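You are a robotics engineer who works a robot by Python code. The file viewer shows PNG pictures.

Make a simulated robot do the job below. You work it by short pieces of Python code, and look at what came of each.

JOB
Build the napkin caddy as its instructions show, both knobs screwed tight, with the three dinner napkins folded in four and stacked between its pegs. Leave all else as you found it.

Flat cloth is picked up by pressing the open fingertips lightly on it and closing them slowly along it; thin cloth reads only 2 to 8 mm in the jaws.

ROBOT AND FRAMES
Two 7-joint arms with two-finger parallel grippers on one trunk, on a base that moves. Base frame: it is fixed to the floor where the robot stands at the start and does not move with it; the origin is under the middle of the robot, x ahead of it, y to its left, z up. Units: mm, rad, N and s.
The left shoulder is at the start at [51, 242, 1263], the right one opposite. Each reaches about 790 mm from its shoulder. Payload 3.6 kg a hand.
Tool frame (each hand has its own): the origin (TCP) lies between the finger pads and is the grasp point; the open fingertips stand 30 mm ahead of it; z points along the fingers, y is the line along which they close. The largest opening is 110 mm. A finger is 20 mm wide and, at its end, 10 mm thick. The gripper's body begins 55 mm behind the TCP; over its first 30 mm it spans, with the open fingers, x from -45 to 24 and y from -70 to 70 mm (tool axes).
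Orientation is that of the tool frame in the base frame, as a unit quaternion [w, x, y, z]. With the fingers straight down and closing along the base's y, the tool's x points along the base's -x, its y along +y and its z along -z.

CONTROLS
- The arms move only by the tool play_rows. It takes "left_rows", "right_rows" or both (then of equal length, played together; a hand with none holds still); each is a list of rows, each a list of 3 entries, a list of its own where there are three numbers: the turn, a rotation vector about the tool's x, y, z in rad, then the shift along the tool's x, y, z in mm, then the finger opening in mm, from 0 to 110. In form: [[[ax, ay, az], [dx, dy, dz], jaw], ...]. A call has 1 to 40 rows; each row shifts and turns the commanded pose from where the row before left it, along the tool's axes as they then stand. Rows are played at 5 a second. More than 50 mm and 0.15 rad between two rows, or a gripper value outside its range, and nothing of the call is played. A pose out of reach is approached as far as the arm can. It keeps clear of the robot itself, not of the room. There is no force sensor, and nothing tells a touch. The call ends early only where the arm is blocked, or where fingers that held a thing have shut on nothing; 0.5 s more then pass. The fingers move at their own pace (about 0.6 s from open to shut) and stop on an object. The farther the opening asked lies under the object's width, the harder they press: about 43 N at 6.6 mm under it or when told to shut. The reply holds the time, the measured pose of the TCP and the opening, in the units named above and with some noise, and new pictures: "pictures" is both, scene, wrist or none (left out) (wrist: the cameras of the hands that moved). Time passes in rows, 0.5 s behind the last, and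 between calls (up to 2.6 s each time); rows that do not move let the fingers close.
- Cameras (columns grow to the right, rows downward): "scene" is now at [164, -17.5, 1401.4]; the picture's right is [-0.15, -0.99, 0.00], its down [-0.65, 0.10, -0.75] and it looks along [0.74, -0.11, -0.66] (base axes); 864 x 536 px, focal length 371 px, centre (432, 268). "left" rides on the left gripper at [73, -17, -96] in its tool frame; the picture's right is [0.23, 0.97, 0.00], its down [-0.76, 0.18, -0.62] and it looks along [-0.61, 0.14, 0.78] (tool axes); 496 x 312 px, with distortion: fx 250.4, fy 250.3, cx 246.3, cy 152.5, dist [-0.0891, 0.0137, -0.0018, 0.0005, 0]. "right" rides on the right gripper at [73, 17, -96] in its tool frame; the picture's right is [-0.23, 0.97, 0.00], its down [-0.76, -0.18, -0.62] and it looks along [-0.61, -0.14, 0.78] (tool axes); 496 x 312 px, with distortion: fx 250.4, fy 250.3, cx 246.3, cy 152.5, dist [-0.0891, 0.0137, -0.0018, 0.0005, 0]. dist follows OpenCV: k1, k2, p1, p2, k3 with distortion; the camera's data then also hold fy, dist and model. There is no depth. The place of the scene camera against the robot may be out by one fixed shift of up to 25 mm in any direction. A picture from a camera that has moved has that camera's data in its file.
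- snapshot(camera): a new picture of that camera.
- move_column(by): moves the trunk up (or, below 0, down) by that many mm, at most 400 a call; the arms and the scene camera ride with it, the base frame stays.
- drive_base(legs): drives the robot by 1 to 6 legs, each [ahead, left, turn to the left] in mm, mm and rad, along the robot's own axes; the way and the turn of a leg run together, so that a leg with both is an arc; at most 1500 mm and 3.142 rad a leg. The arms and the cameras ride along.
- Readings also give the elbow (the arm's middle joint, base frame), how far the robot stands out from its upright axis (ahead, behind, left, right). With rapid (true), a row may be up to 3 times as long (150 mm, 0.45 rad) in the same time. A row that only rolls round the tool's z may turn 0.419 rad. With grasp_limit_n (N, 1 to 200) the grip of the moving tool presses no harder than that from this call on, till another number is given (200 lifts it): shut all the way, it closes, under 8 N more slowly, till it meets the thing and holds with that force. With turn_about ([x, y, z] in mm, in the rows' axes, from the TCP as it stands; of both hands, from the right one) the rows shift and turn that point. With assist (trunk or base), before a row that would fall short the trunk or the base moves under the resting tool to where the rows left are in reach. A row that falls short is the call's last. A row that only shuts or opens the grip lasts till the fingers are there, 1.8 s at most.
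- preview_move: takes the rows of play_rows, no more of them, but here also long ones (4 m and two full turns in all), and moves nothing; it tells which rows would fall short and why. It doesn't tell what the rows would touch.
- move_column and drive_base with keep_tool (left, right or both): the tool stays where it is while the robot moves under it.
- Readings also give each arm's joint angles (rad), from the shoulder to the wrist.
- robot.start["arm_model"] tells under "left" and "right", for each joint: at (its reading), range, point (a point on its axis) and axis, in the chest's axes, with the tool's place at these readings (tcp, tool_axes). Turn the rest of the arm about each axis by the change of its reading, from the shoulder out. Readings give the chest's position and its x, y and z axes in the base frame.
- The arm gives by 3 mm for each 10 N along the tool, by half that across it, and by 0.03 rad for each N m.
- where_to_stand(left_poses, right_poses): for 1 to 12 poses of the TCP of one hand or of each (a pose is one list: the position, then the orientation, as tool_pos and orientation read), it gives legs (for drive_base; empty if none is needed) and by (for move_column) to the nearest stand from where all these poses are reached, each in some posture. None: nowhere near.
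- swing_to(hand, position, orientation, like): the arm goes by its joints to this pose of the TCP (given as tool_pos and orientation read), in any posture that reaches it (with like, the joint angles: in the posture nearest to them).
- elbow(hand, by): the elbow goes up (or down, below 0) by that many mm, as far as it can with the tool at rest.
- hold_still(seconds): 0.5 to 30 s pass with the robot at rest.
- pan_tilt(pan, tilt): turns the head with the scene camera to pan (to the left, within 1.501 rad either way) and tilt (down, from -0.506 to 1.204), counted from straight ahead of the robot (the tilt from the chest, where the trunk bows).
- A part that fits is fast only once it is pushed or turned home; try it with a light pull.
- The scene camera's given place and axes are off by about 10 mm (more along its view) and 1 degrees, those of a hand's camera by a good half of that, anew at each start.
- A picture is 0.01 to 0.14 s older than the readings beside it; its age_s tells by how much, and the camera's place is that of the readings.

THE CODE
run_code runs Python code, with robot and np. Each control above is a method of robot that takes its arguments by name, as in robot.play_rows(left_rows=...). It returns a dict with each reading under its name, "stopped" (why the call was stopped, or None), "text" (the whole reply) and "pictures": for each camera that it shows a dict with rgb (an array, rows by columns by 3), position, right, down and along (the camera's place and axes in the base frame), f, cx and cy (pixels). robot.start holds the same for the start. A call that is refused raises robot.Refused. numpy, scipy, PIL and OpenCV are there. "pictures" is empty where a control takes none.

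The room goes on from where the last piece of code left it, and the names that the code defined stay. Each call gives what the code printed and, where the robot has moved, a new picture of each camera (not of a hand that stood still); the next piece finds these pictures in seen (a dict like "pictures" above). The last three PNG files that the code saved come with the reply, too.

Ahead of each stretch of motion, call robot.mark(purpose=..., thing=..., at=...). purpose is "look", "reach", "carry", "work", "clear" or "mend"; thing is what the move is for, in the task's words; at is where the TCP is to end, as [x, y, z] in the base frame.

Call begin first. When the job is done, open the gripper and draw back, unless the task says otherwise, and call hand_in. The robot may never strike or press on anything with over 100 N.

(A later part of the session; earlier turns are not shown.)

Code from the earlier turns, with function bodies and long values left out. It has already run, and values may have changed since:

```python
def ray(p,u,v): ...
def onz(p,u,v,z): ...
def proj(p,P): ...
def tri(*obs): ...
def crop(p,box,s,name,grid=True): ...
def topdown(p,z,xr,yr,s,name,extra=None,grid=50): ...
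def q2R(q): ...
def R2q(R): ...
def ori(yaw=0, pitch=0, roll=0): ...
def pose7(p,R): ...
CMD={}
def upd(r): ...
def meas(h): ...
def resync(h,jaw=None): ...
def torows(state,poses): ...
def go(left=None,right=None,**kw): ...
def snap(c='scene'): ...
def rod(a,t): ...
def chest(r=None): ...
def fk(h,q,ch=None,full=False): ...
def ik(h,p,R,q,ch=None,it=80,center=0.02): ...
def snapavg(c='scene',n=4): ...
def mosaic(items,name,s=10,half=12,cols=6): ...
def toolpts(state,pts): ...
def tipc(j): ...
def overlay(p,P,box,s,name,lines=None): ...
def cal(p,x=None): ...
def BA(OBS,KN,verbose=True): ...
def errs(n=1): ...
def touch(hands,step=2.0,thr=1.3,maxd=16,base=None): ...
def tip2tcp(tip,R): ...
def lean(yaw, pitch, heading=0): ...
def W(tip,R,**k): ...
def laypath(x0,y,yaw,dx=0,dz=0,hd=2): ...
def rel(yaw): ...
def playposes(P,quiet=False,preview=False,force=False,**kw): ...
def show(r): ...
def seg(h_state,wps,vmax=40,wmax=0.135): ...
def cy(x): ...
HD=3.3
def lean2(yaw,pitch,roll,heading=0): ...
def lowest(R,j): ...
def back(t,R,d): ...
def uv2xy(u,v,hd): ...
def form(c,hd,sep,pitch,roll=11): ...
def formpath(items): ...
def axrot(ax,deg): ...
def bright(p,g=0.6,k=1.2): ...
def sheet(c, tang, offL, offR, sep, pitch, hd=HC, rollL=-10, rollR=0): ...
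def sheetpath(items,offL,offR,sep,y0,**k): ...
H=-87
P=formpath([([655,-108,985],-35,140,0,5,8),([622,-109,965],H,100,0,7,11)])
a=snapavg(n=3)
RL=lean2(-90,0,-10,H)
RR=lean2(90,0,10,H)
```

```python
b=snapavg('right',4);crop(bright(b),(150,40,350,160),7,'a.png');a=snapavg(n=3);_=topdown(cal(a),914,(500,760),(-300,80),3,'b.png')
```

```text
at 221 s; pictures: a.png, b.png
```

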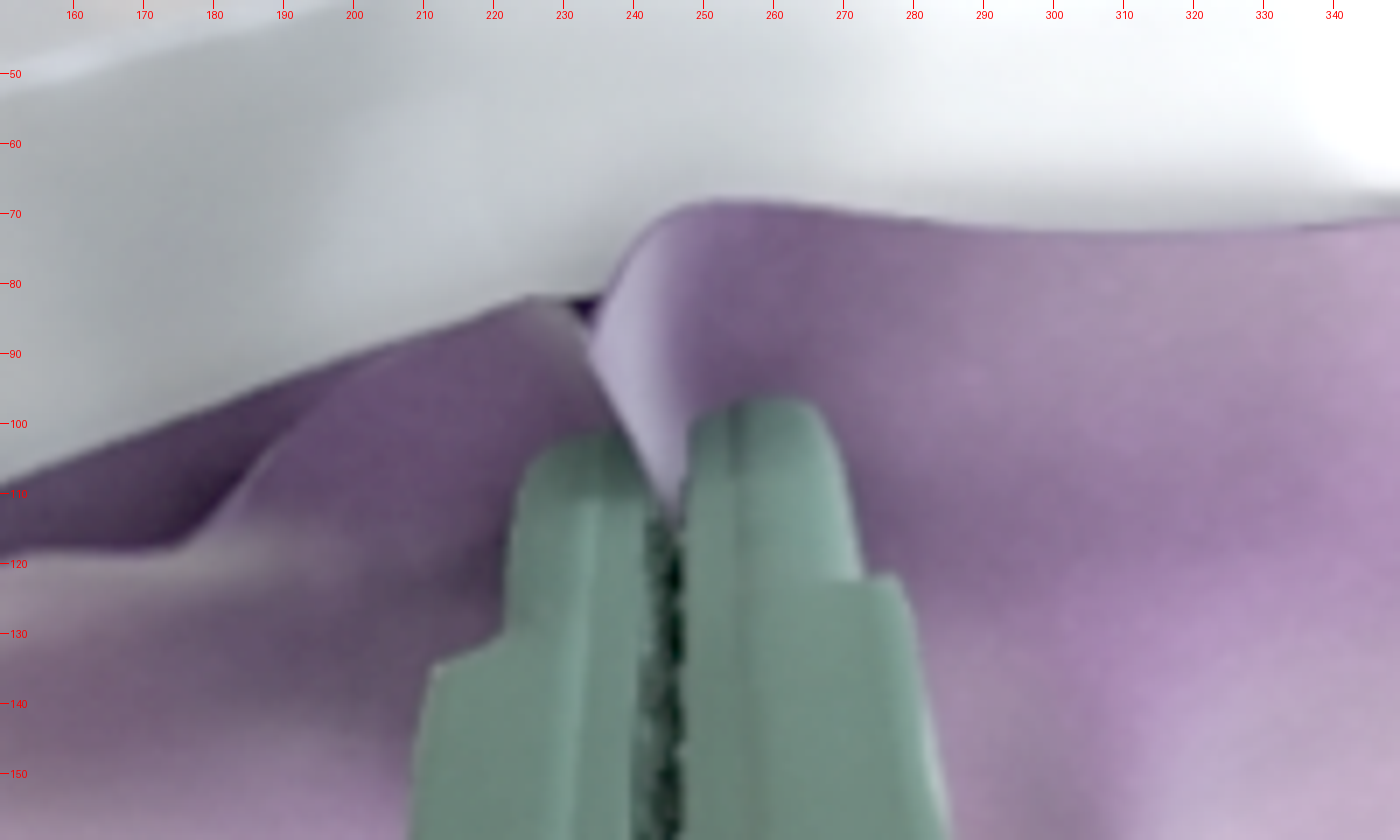

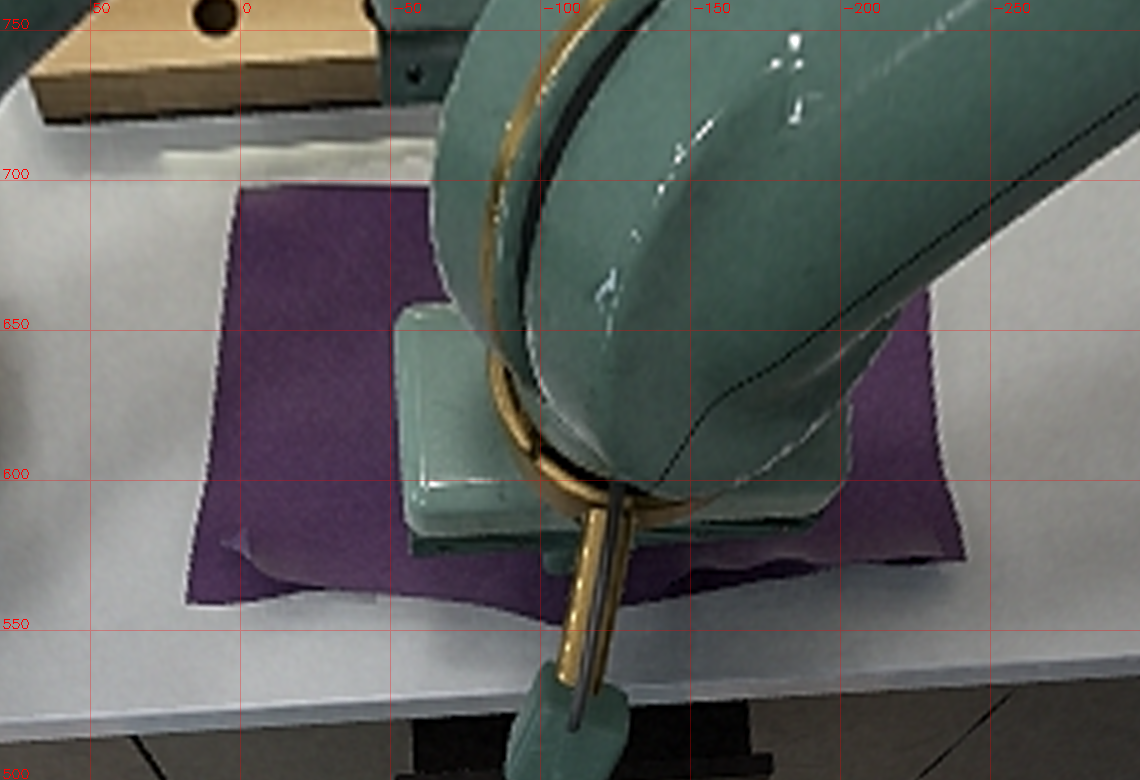

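```python
robot.mark(purpose='mend',thing='purple napkin',at=[572,-111,965])
r=go(left=[dict(n=6),dict(d=[0,0,34],n=4)],right=[dict(j=42,n=4),dict(n=1),dict(d=[2,0,10],n=1),dict(d=[0,0,14],j=50,n=3)])
b=snapavg('right',4);crop(bright(b),(50,20,480,220),3.5,'a.png')
```

```text
left [ 671.  -108.4  980.4] open 2.8 err [ 0.8 -1.7  1.4] ang 0.006 q [1.173, -0.052, -1.121, 1.176, 1.95, -2.328, -1.131] elb [543.8, 132.9, 1128.8]
right [ 570.3 -110.9  967.3] open 50.1 err [-0.5  0.4  0.9] ang 0.009 q [1.97, 0.154, -2.257, 2.08, 1.618, -1.075, 2.183] elb [559.1, -334.0, 1340.1]
t 229.1 stopped None
at 229 s; pictures: scene, right, left, a.png
```

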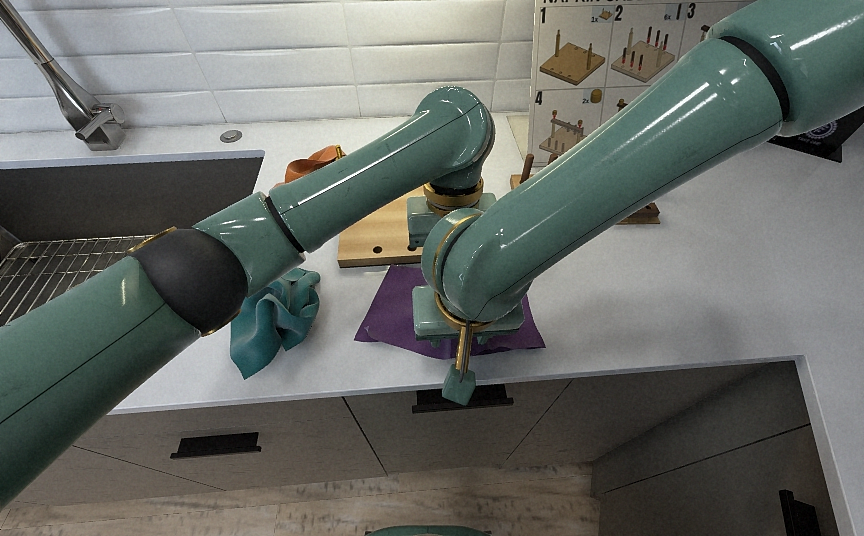

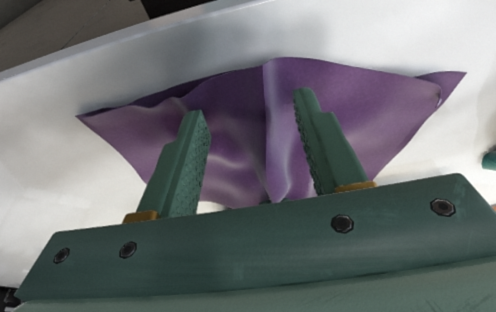

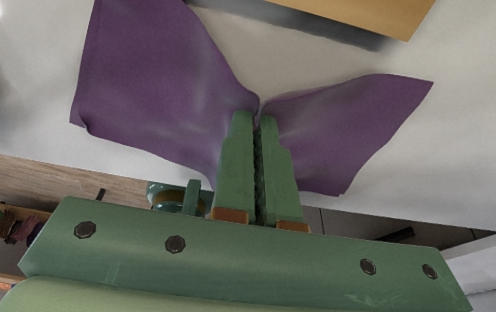

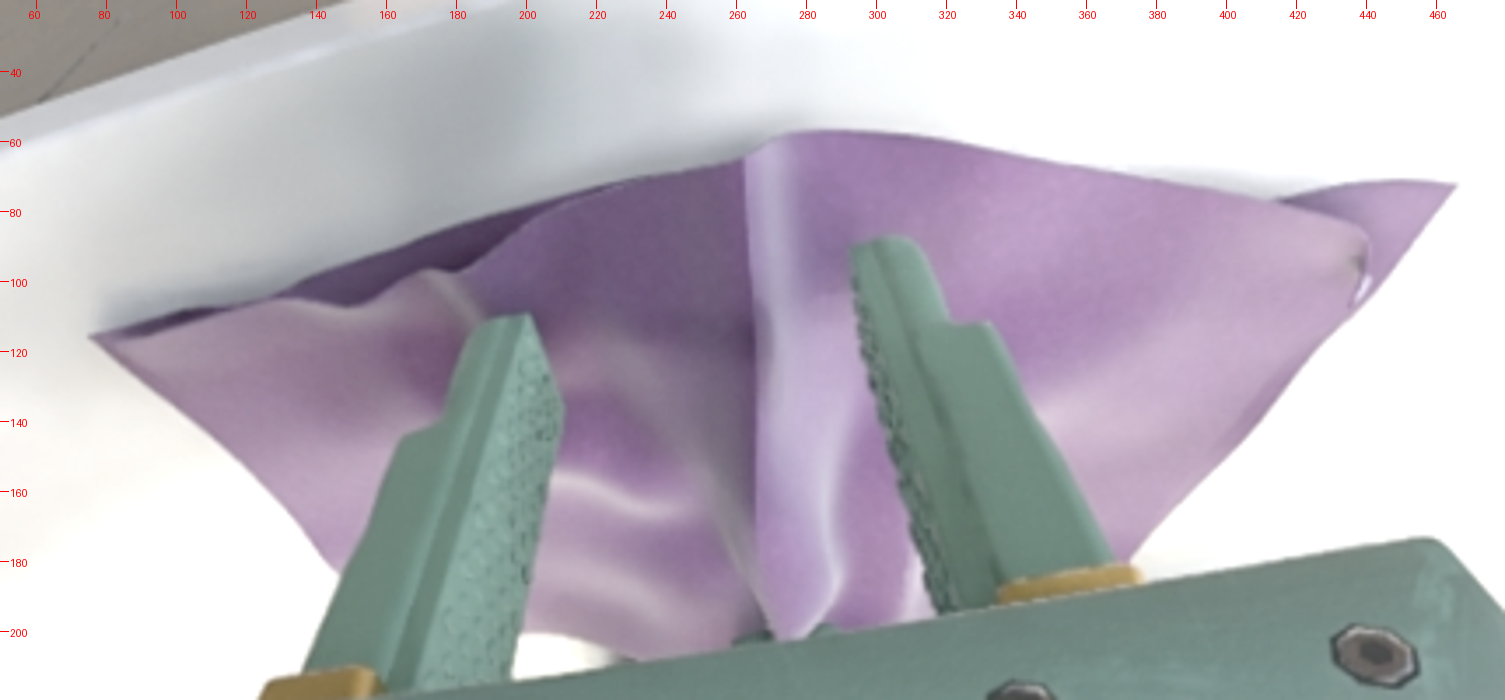

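```python
a=snapavg(n=3);c=snapavg('left',3)
print([onz(cal(b),262,64,z).round() for z in(916,922,928)])
print('corners',onz(cal(b),75,116,913),onz(cal(b),466,72,913),onz(cal(a),354,340,913),onz(cal(a),546,347,913))
_=topdown(cal(b),916,(520,720),(-260,40),4,'a.png',grid=20);_=topdown(cal(a),914,(500,760),(-300,80),3,'b.png')
```

```text
[array([559., -99., 916.]), array([555., -99., 922.]), array([552., -99., 928.])]
corners [ 572.22 -232.38  913.  ] [587.74  31.94 913.  ] [592.32  29.07 913.  ] [ 576.11 -234.12  913.  ]
at 229 s; pictures: a.png, b.png
```

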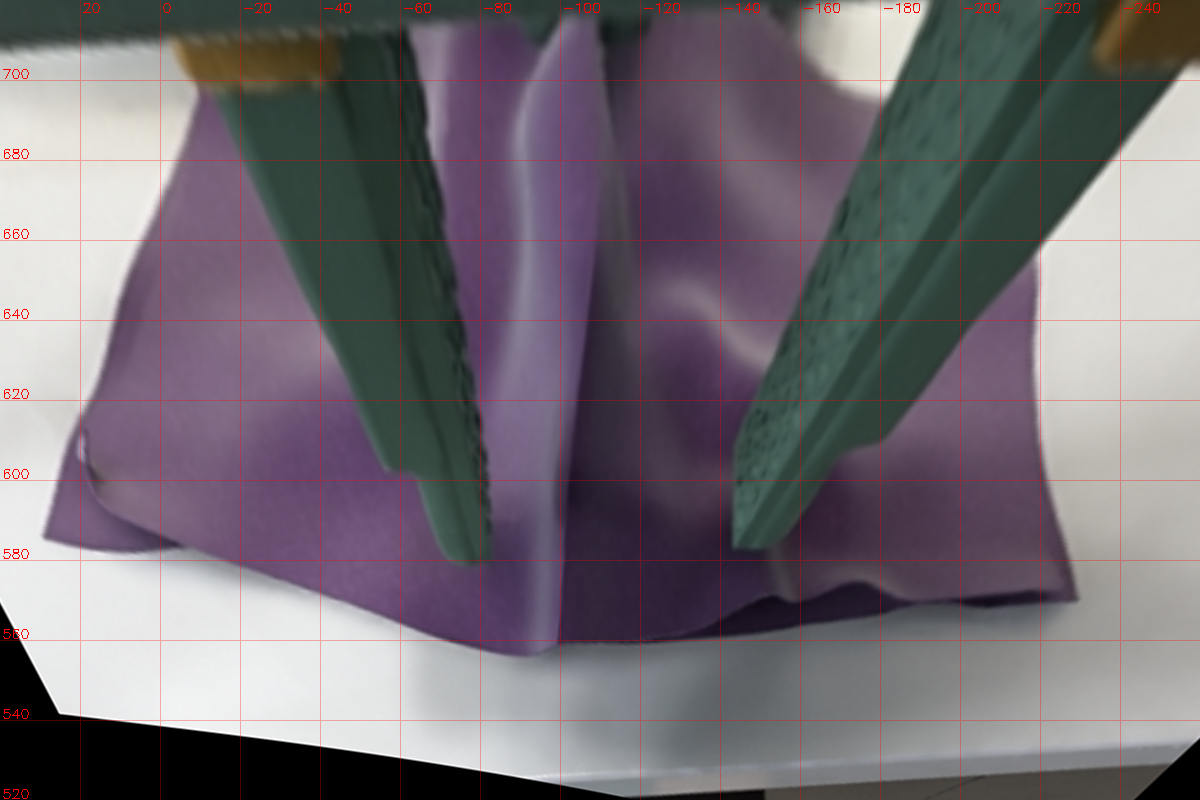

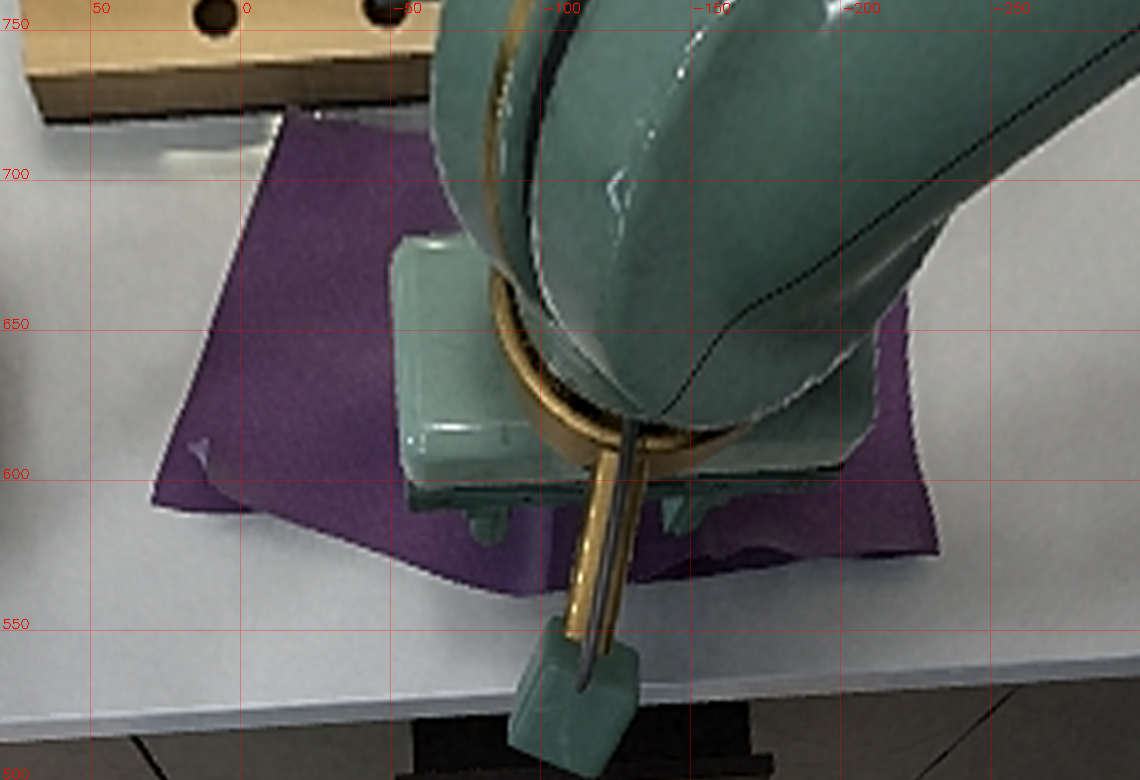

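```python
RL=lean2(-90,0,-14,H);RR=lean2(90,0,13,H)
robot.mark(purpose='mend',thing='purple napkin',at=[581,-101,943])
r=go(left=[W([665,-106,952],RL,n=2)],right=[W([587,-101,932],RR,j=46,n=2),W([587,-101,913.4],RR,n=3)])
b=snapavg('right',2);crop(bright(b),(100,20,400,220),4,'a.png')
r=go(right=[dict(j=8,n=6),dict(j=0,n=1)])
b=snapavg('right',2);crop(bright(b),(100,20,400,220),4,'b.png')
```

```text
left [ 672.1 -107.   982.4] open 2.8 err [-0.1 -1.4  1.3] ang 0.008 q [1.194, -0.073, -1.115, 1.093, 2.021, -2.356, -1.148] elb [546.2, 125.9, 1135.1]
right [ 579.7 -100.7  945.9] open 46.0 err [-0.6  0.7  3.3] ang 0.005 q [1.909, 0.105, -2.278, 2.023, 1.52, -1.08, 2.248] elb [564.1, -318.9, 1322.0]
t 230.5 stopped None
left [ 672.1 -106.8  982.4] open 2.8 err [-0.1 -1.2  1.3] ang 0.008 q [1.196, -0.073, -1.115, 1.093, 2.021, -2.356, -1.148] elb [544.9, 126.1, 1134.9]
right [ 579.9 -100.3  945.9] open 2.8 err [-0.4  1.1  3.3] ang 0.007 q [1.911, 0.101, -2.278, 2.019, 1.527, -1.082, 2.25] elb [564.0, -318.0, 1321.9]
t 233.6 stopped None
at 234 s; pictures: scene, right, left, a.png, b.png
```

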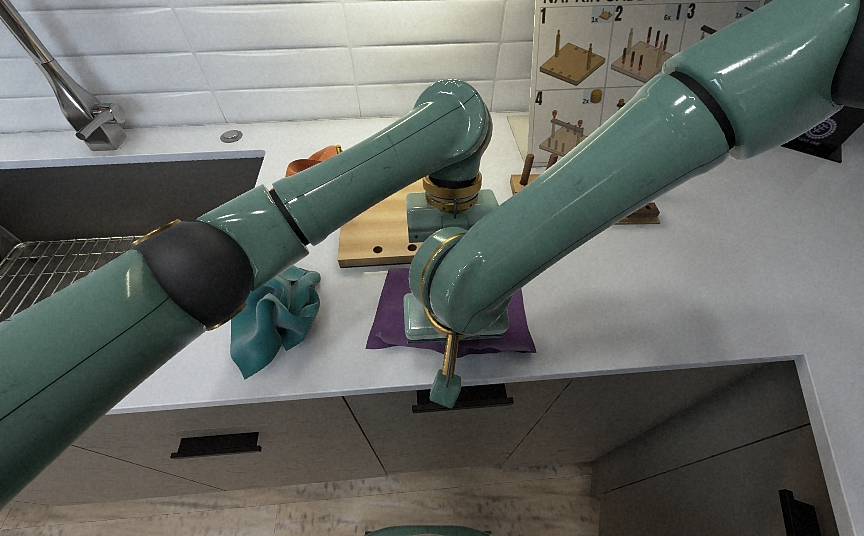

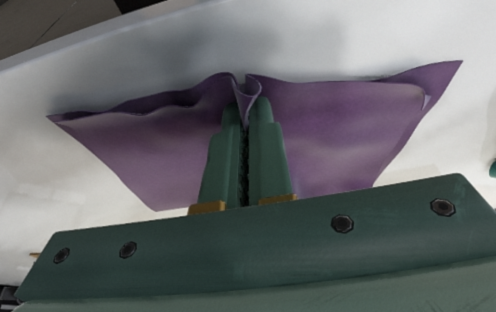

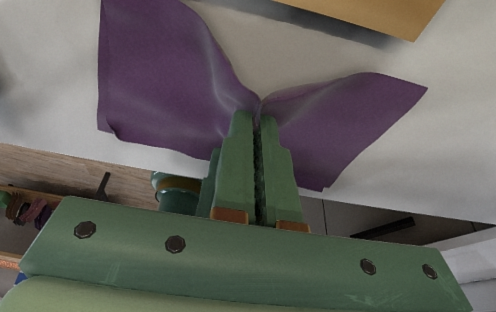

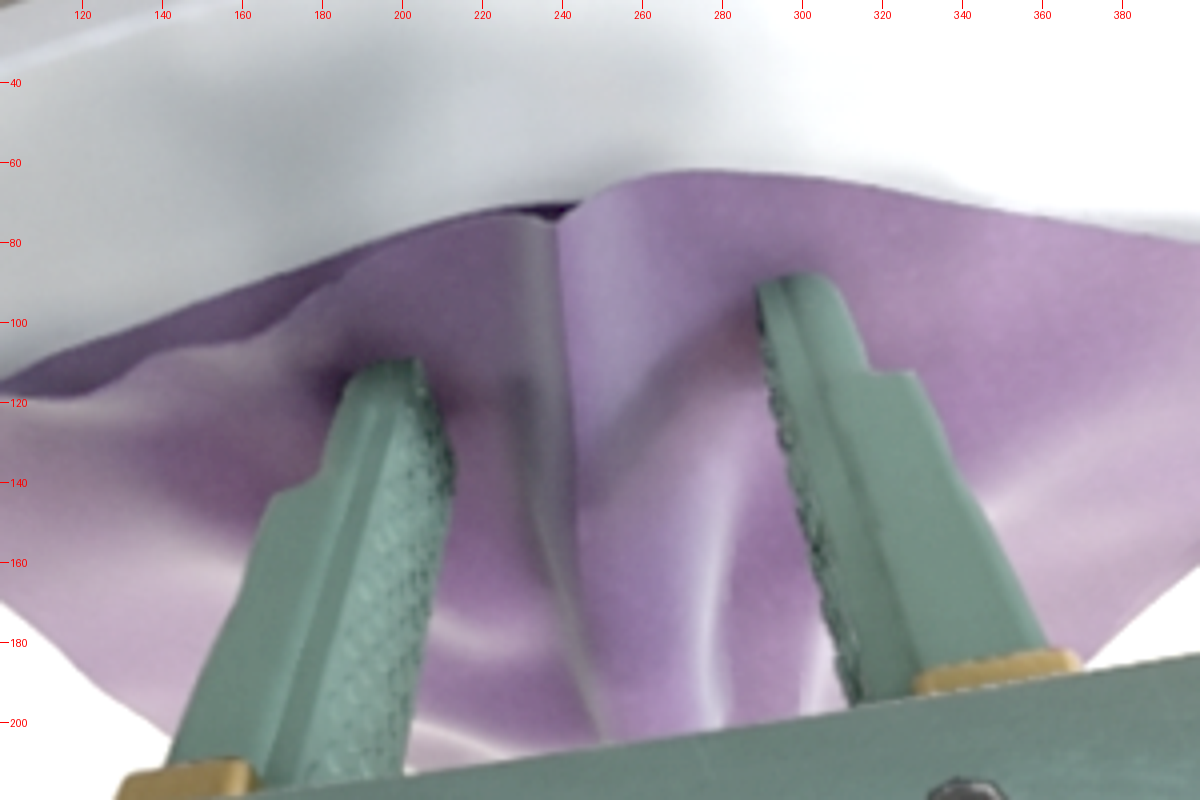

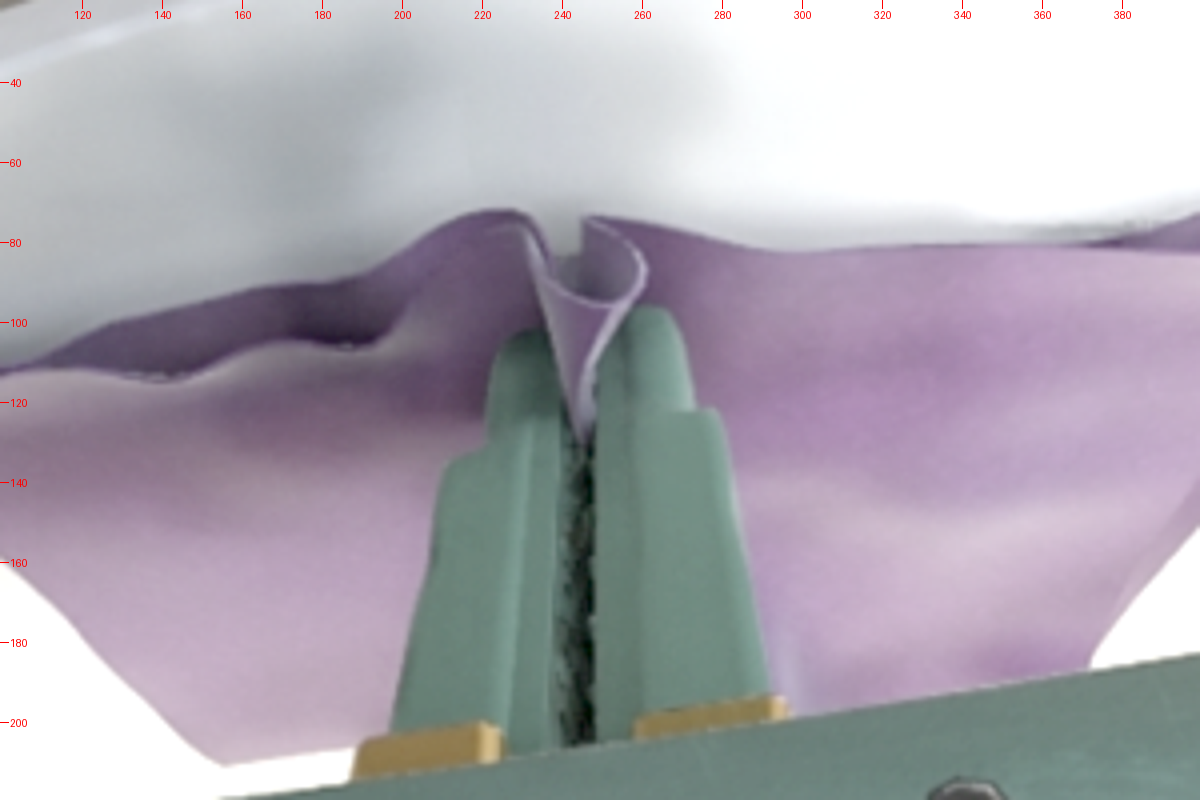

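```python
def quad(items,sep,dzL,roll=11):
    L=[];R_=[]
    for c,hd_,pt,n in items:
        v=np.r_[uv2xy(0,1,hd_),0]; up=np.r_[uv2xy(-np.sin(np.radians(pt))*.5,0,hd_),1]
        L.append(W(np.array(c)+v*sep/2+up*dzL/2+[0,0,.7],lean2(-90,pt,-roll,hd_),n=n))
        R_.append(W(np.array(c)-v*sep/2-up*dzL/2-[0,0,.7],lean2(90,pt,roll,hd_),n=n))
    return dict(left=L,right=R_)
robot.mark(purpose='carry',thing='purple napkin',at=[690,-50,1100])
P=quad([([626,-103,962],-93,0,3),([630,-100,1035],-88,0,5),([650,-75,1070],-42,10,6),([705,-51,1078],HD,24,6)],85,7,12)
r=go(**P)
a=snapavg(n=1);b=snapavg('right',1);c=snapavg('left',1)
crop(bright(a),(330,150,500,300),7,'a.png');crop(bright(b),(160,0,380,200),4,'b.png');crop(bright(c),(140,0,360,200),4,'c.png')
```

```text
left [ 690.2   -5.  1110.9] open 2.8 err [ 0.6 -1.9  1.9] ang 0.011 q [1.351, 0.485, -1.159, 1.984, 1.688, -2.009, 0.456] elb [544.0, 297.0, 1187.0]
right [ 696.1  -98.1 1102.2] open 2.5 err [-0.5  2.2  1.6] ang 0.009 q [1.932, 0.429, -1.861, 1.888, 1.693, -1.23, 0.201] elb [541.1, -412.9, 1334.1]
t 238.2 stopped None
at 239 s; pictures: scene, right, left, a.png, b.png, c.png
```

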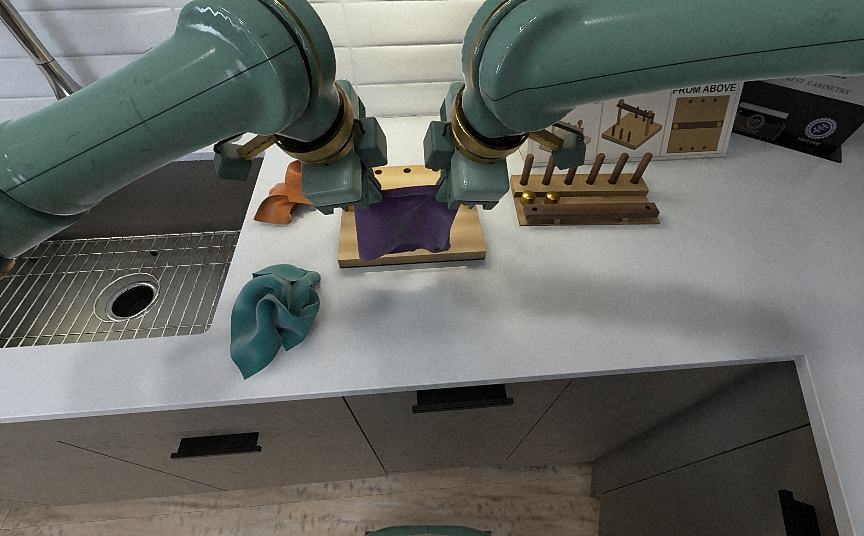

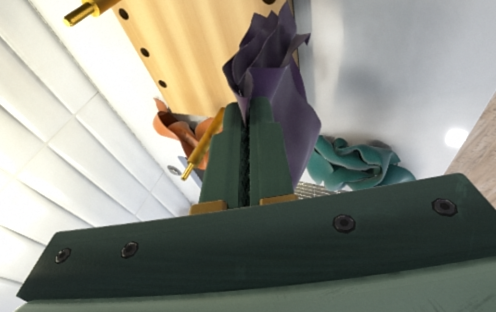

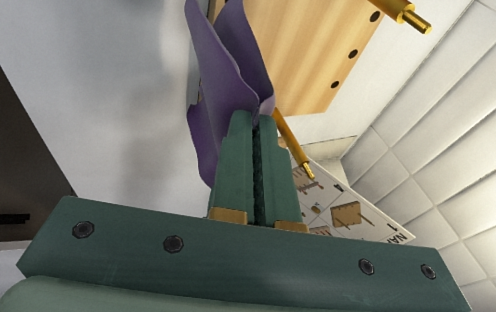

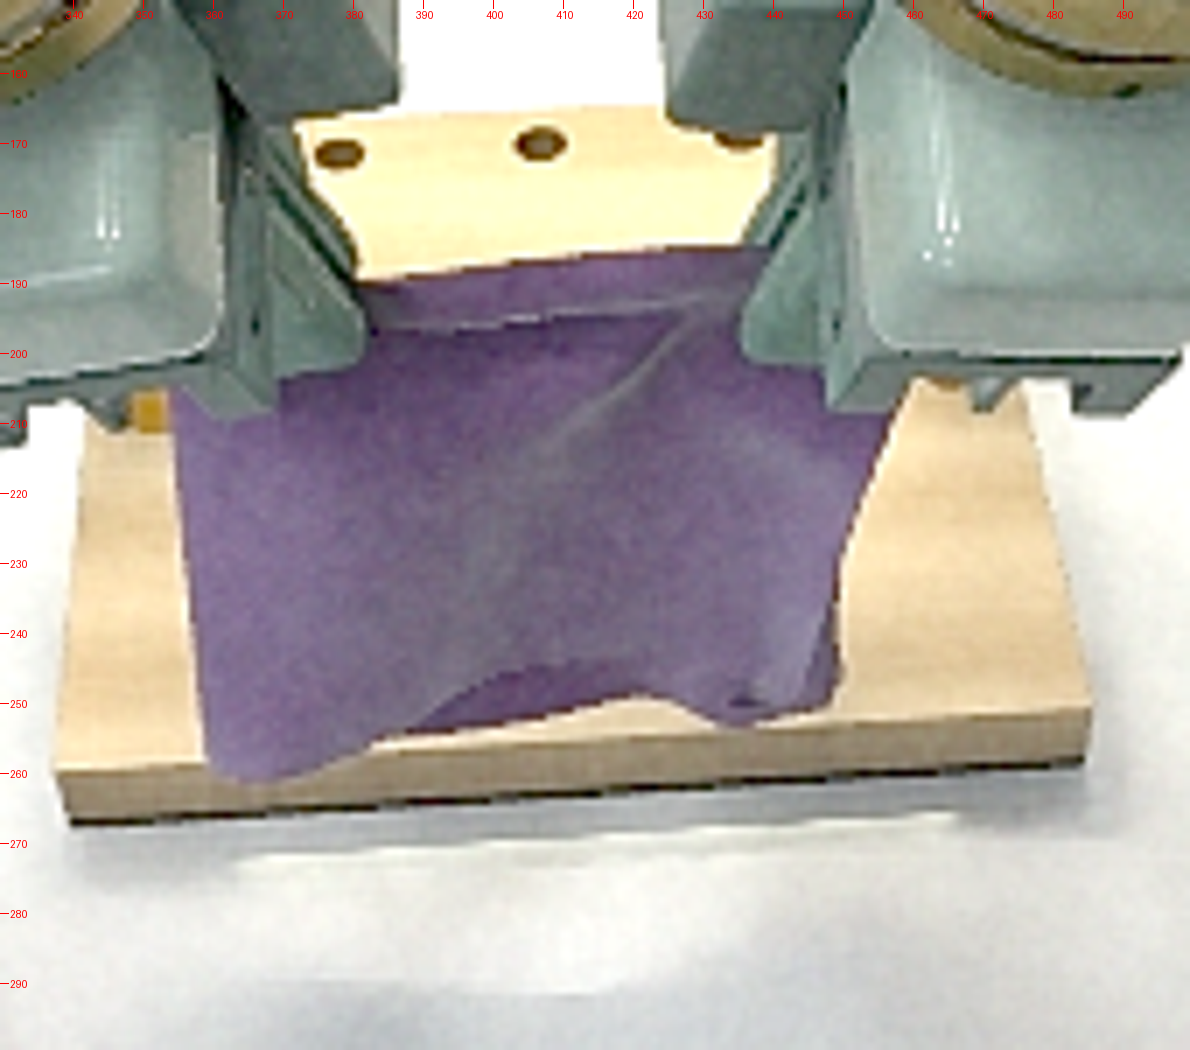

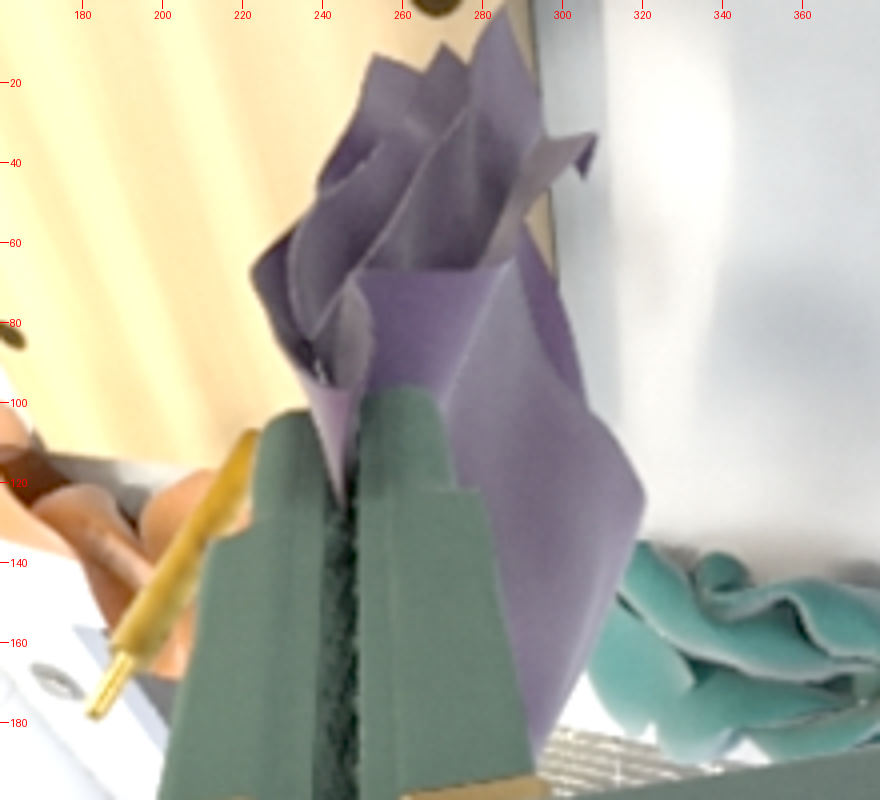

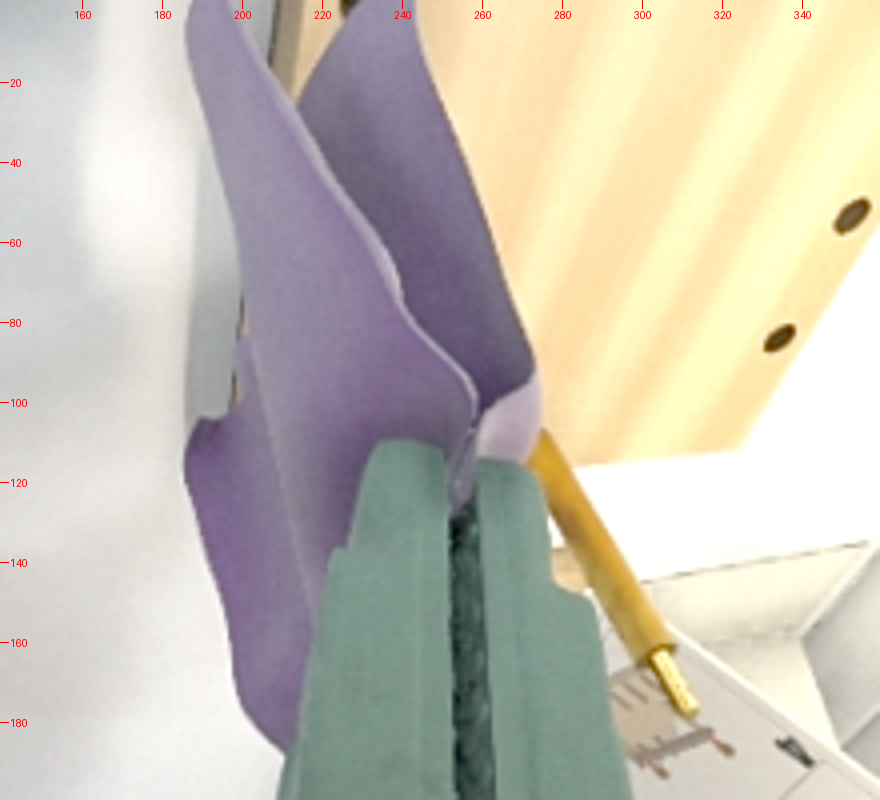

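```python
POSTS=[np.array([835.5,55.]),np.array([848.,-144.])]
def hand_pts(h,j):
    pts=[]
    def box(xr,yr,zr,st=8):
        g=[np.linspace(a,b,max(2,int((b-a)/st)+1)) for a,b in(xr,yr,zr)]
        return np.stack(np.meshgrid(*g),-1).reshape(-1,3)
    pts.append(box((-24,24),(-70,70),(-85,-55)));pts.append(box((-27,27),(-68,68),(-112,-85)));pts.append(box((-47,-24),(-22,22),(-112,-60)))
    t=np.linspace(0,2*np.pi,36)
    for z in(-112,-130,-150,-170): pts.append(np.c_[50*np.cos(t),50*np.sin(t),np.full(36,z)])
    s=-1 if h=='left' else 1
    pts.append(box((62,102),(s*17-20,s*17+20),(-122,-84)));pts.append(box((45,75),(s*8-10,s*8+10),(-135,-110)))
    for sg in(-1,1):
        a,b=sorted((sg*j/2,sg*(j/2+10)));pts.append(box((-10,10),(a,b),(10,30),5))
        a,b=sorted((sg*j/2,sg*(j/2+16)));pts.append(box((-10,10),(a,b),(-55,10),5))
    return np.vstack(pts)
def clearance(h,poses,cyl):
    best=(1e9,None)
    for i,(p,R,j) in enumerate(poses):
        Q=p+R.apply(hand_pts(h,j))
        for (c,rad,z0,z1) in cyl:
            dr=np.maximum(np.linalg.norm(Q[:,:2]-c,axis=1)-rad,0); dz=np.maximum(np.maximum(Q[:,2]-z1,z0-Q[:,2]),0)
            d=np.hypot(dr,dz).min()
            if d<best[0]: best=(round(d,1),i,c.round().tolist())
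    return best
def postcyl(): return [(c,7.5,930,1036) for c in POSTS]+[(c,4,1036,1056) for c in POSTS]
def caddypath(dz,sep,dzL,off,roll=9):
    items=[(800,1090,36,3),(880,1085,45,3),(932,1066,45,2),(936,1046,45,2),(915,1040,45,2),(890,1033,45,2),(862,1014,43,3),(836,990,41,3),(812,966,38,3),(794,950,35,2),(788,946,35,1)]
    return quad([([x,cy(x)+off*(0.5 if x>850 else 1),z+dz],HD,pt,n) for x,z,pt,n in items],sep,dzL,roll)
P=caddypath(0,89,6,6)
for h in P: print(h,clearance(h,seg(CMD[h],P[h]),postcyl()))
_=go(**P,preview=True)
```

```text
left (np.float64(12.8), 9, [836.0, 55.0])
right (np.float64(19.4), 9, [848.0, -144.0])
every row is in reach
at 240 s; pictures: scene
```

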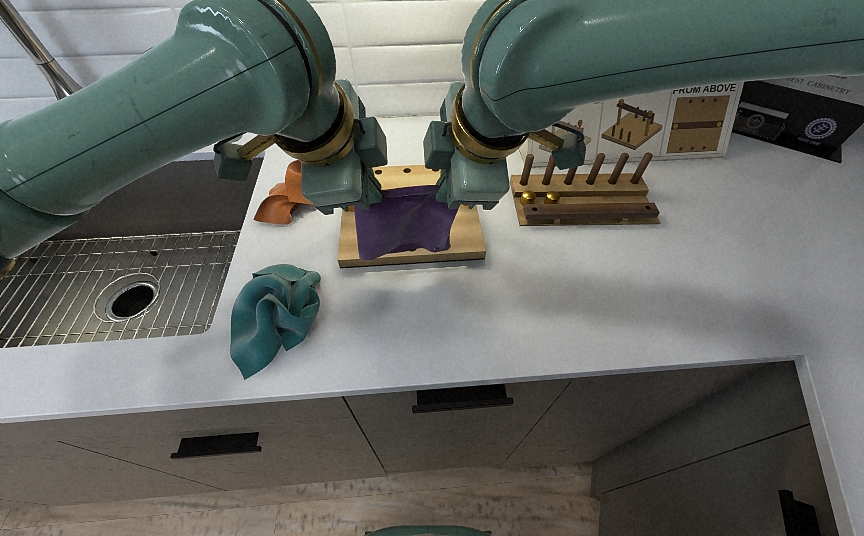

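```python
robot.mark(purpose='carry',thing='purple napkin',at=[842,-85,1035])
r=go(left=P['left'][:7],right=P['right'][:7])
a=snapavg(n=2);b=snapavg('right',2);c=snapavg('left',2)
crop(bright(a),(340,120,480,240),8,'a.png');crop(bright(b),(130,0,350,200),4,'b.png');crop(bright(c),(160,0,380,200),4,'c.png')
```

```text
left [ 838.4    4.2 1040.9] open 2.8 err [ 0.4 -5.   1.5] ang 0.012 q [1.183, 0.36, -1.15, 1.513, 0.956, -1.484, -0.084] elb [539.1, 259.8, 1136.0]
right [ 844.2  -85.1 1033.8] open 2.5 err [-1.5  3.8  1.8] ang 0.013 q [1.663, 0.239, -1.885, 1.365, 1.147, -0.963, 0.058] elb [566.2, -356.0, 1255.0]
t 243.3 stopped None
at 243 s; pictures: scene, right, left, a.png, b.png, c.png
```

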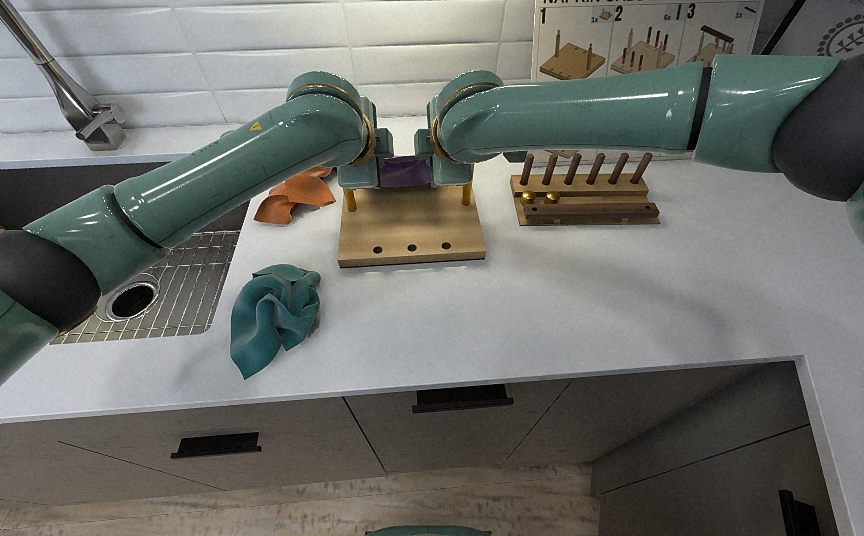

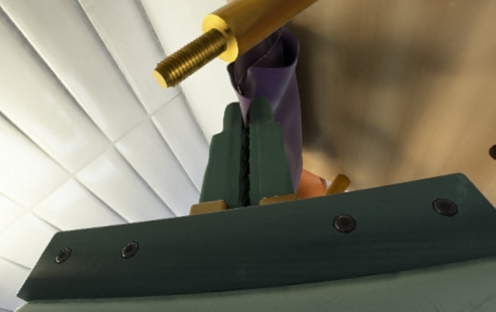

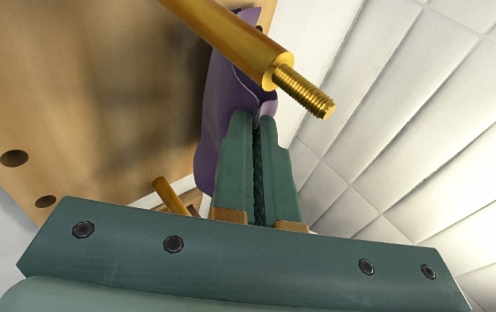

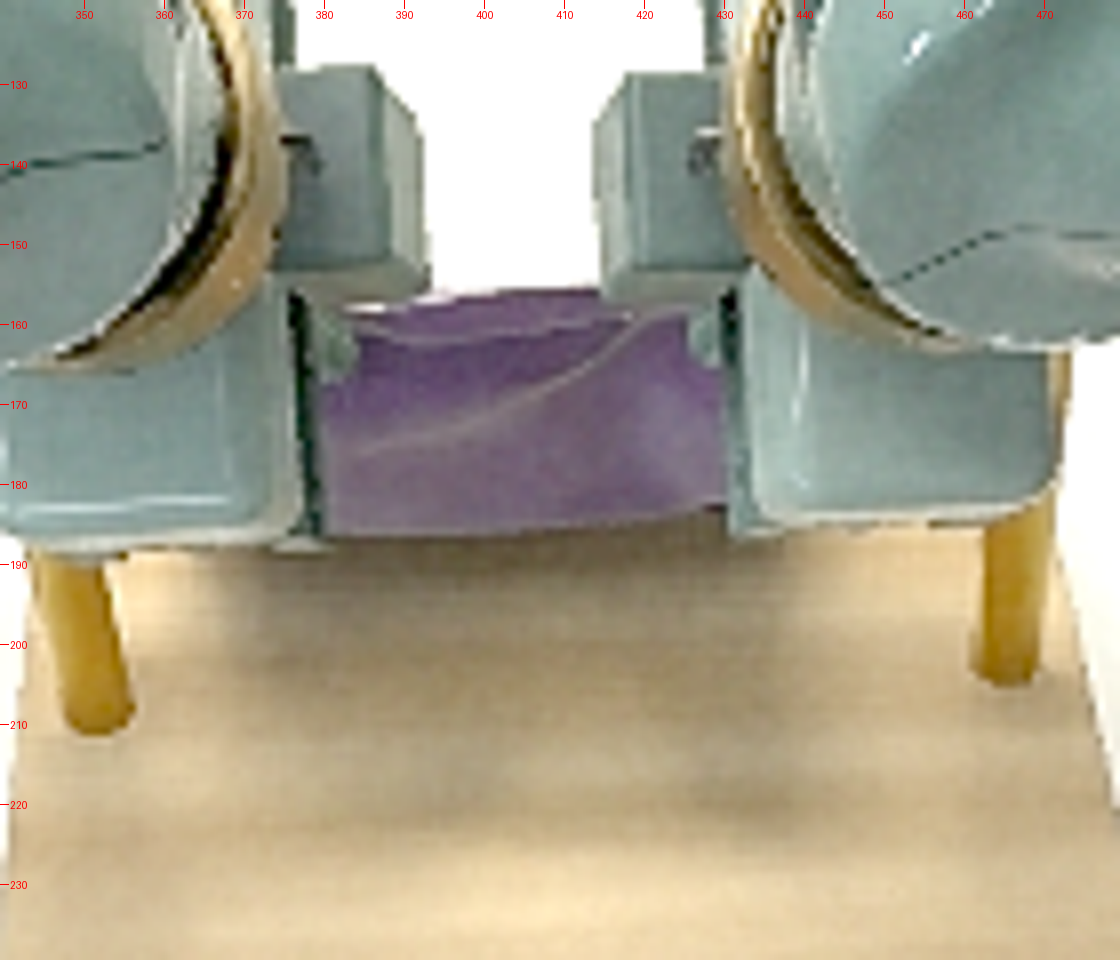

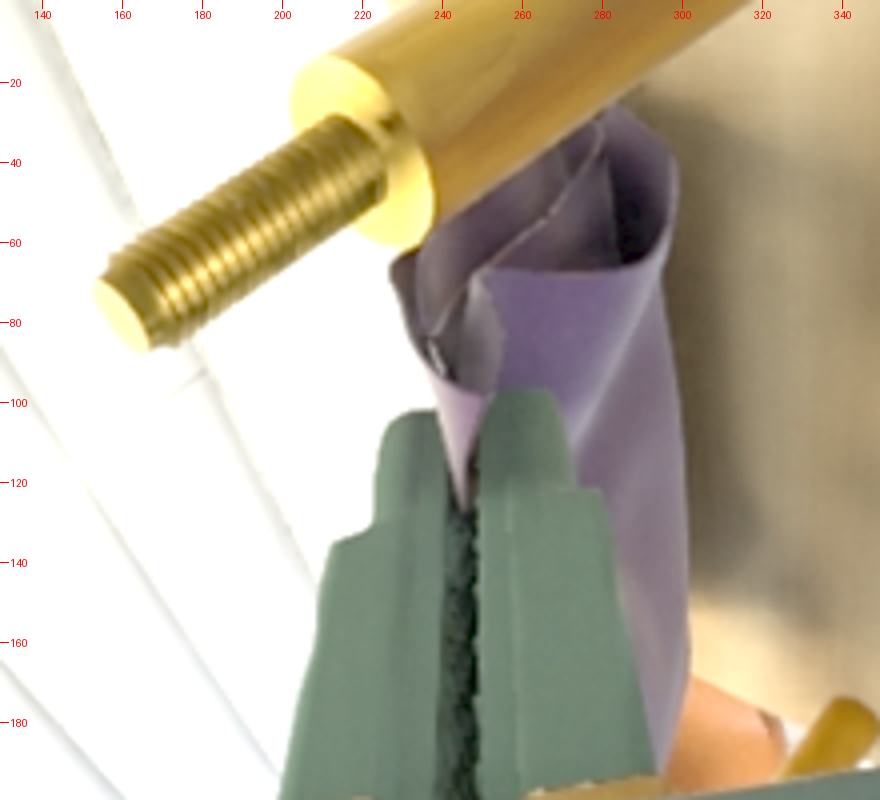

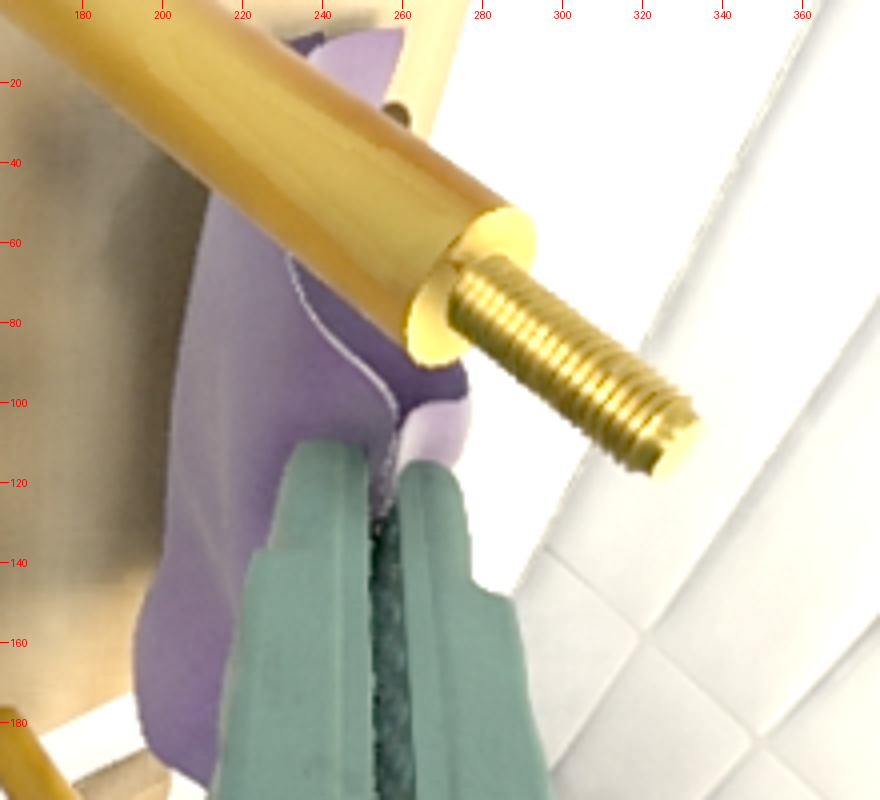

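```python
sc9,r9b,l9b=a,b,c
P=caddypath(0,84,6,6)
robot.mark(purpose='carry',thing='purple napkin',at=[773,-87,967])
r=go(left=P['left'][7:],right=P['right'][7:])
a=snapavg(n=2);b=snapavg('right',2);c=snapavg('left',2)
crop(bright(a),(340,140,480,260),8,'a.png');crop(bright(b),(80,0,330,200),4,'b.png');crop(bright(c),(200,0,450,200),4,'c.png')
```

```text
left [768.5   2.7 975.6] open 2.8 err [ 1.  -2.9  1.6] ang 0.009 q [1.045, 0.415, -1.185, 1.684, 0.998, -1.587, 0.058] elb [514.0, 277.0, 1101.1]
right [774.2 -85.8 968.5] open 2.5 err [-0.4  1.8  1.9] ang 0.009 q [1.595, 0.276, -1.941, 1.546, 1.131, -1.054, 0.23] elb [562.1, -368.0, 1233.1]
t 245.7 stopped None
at 246 s; pictures: scene, right, left, a.png, b.png, c.png
```

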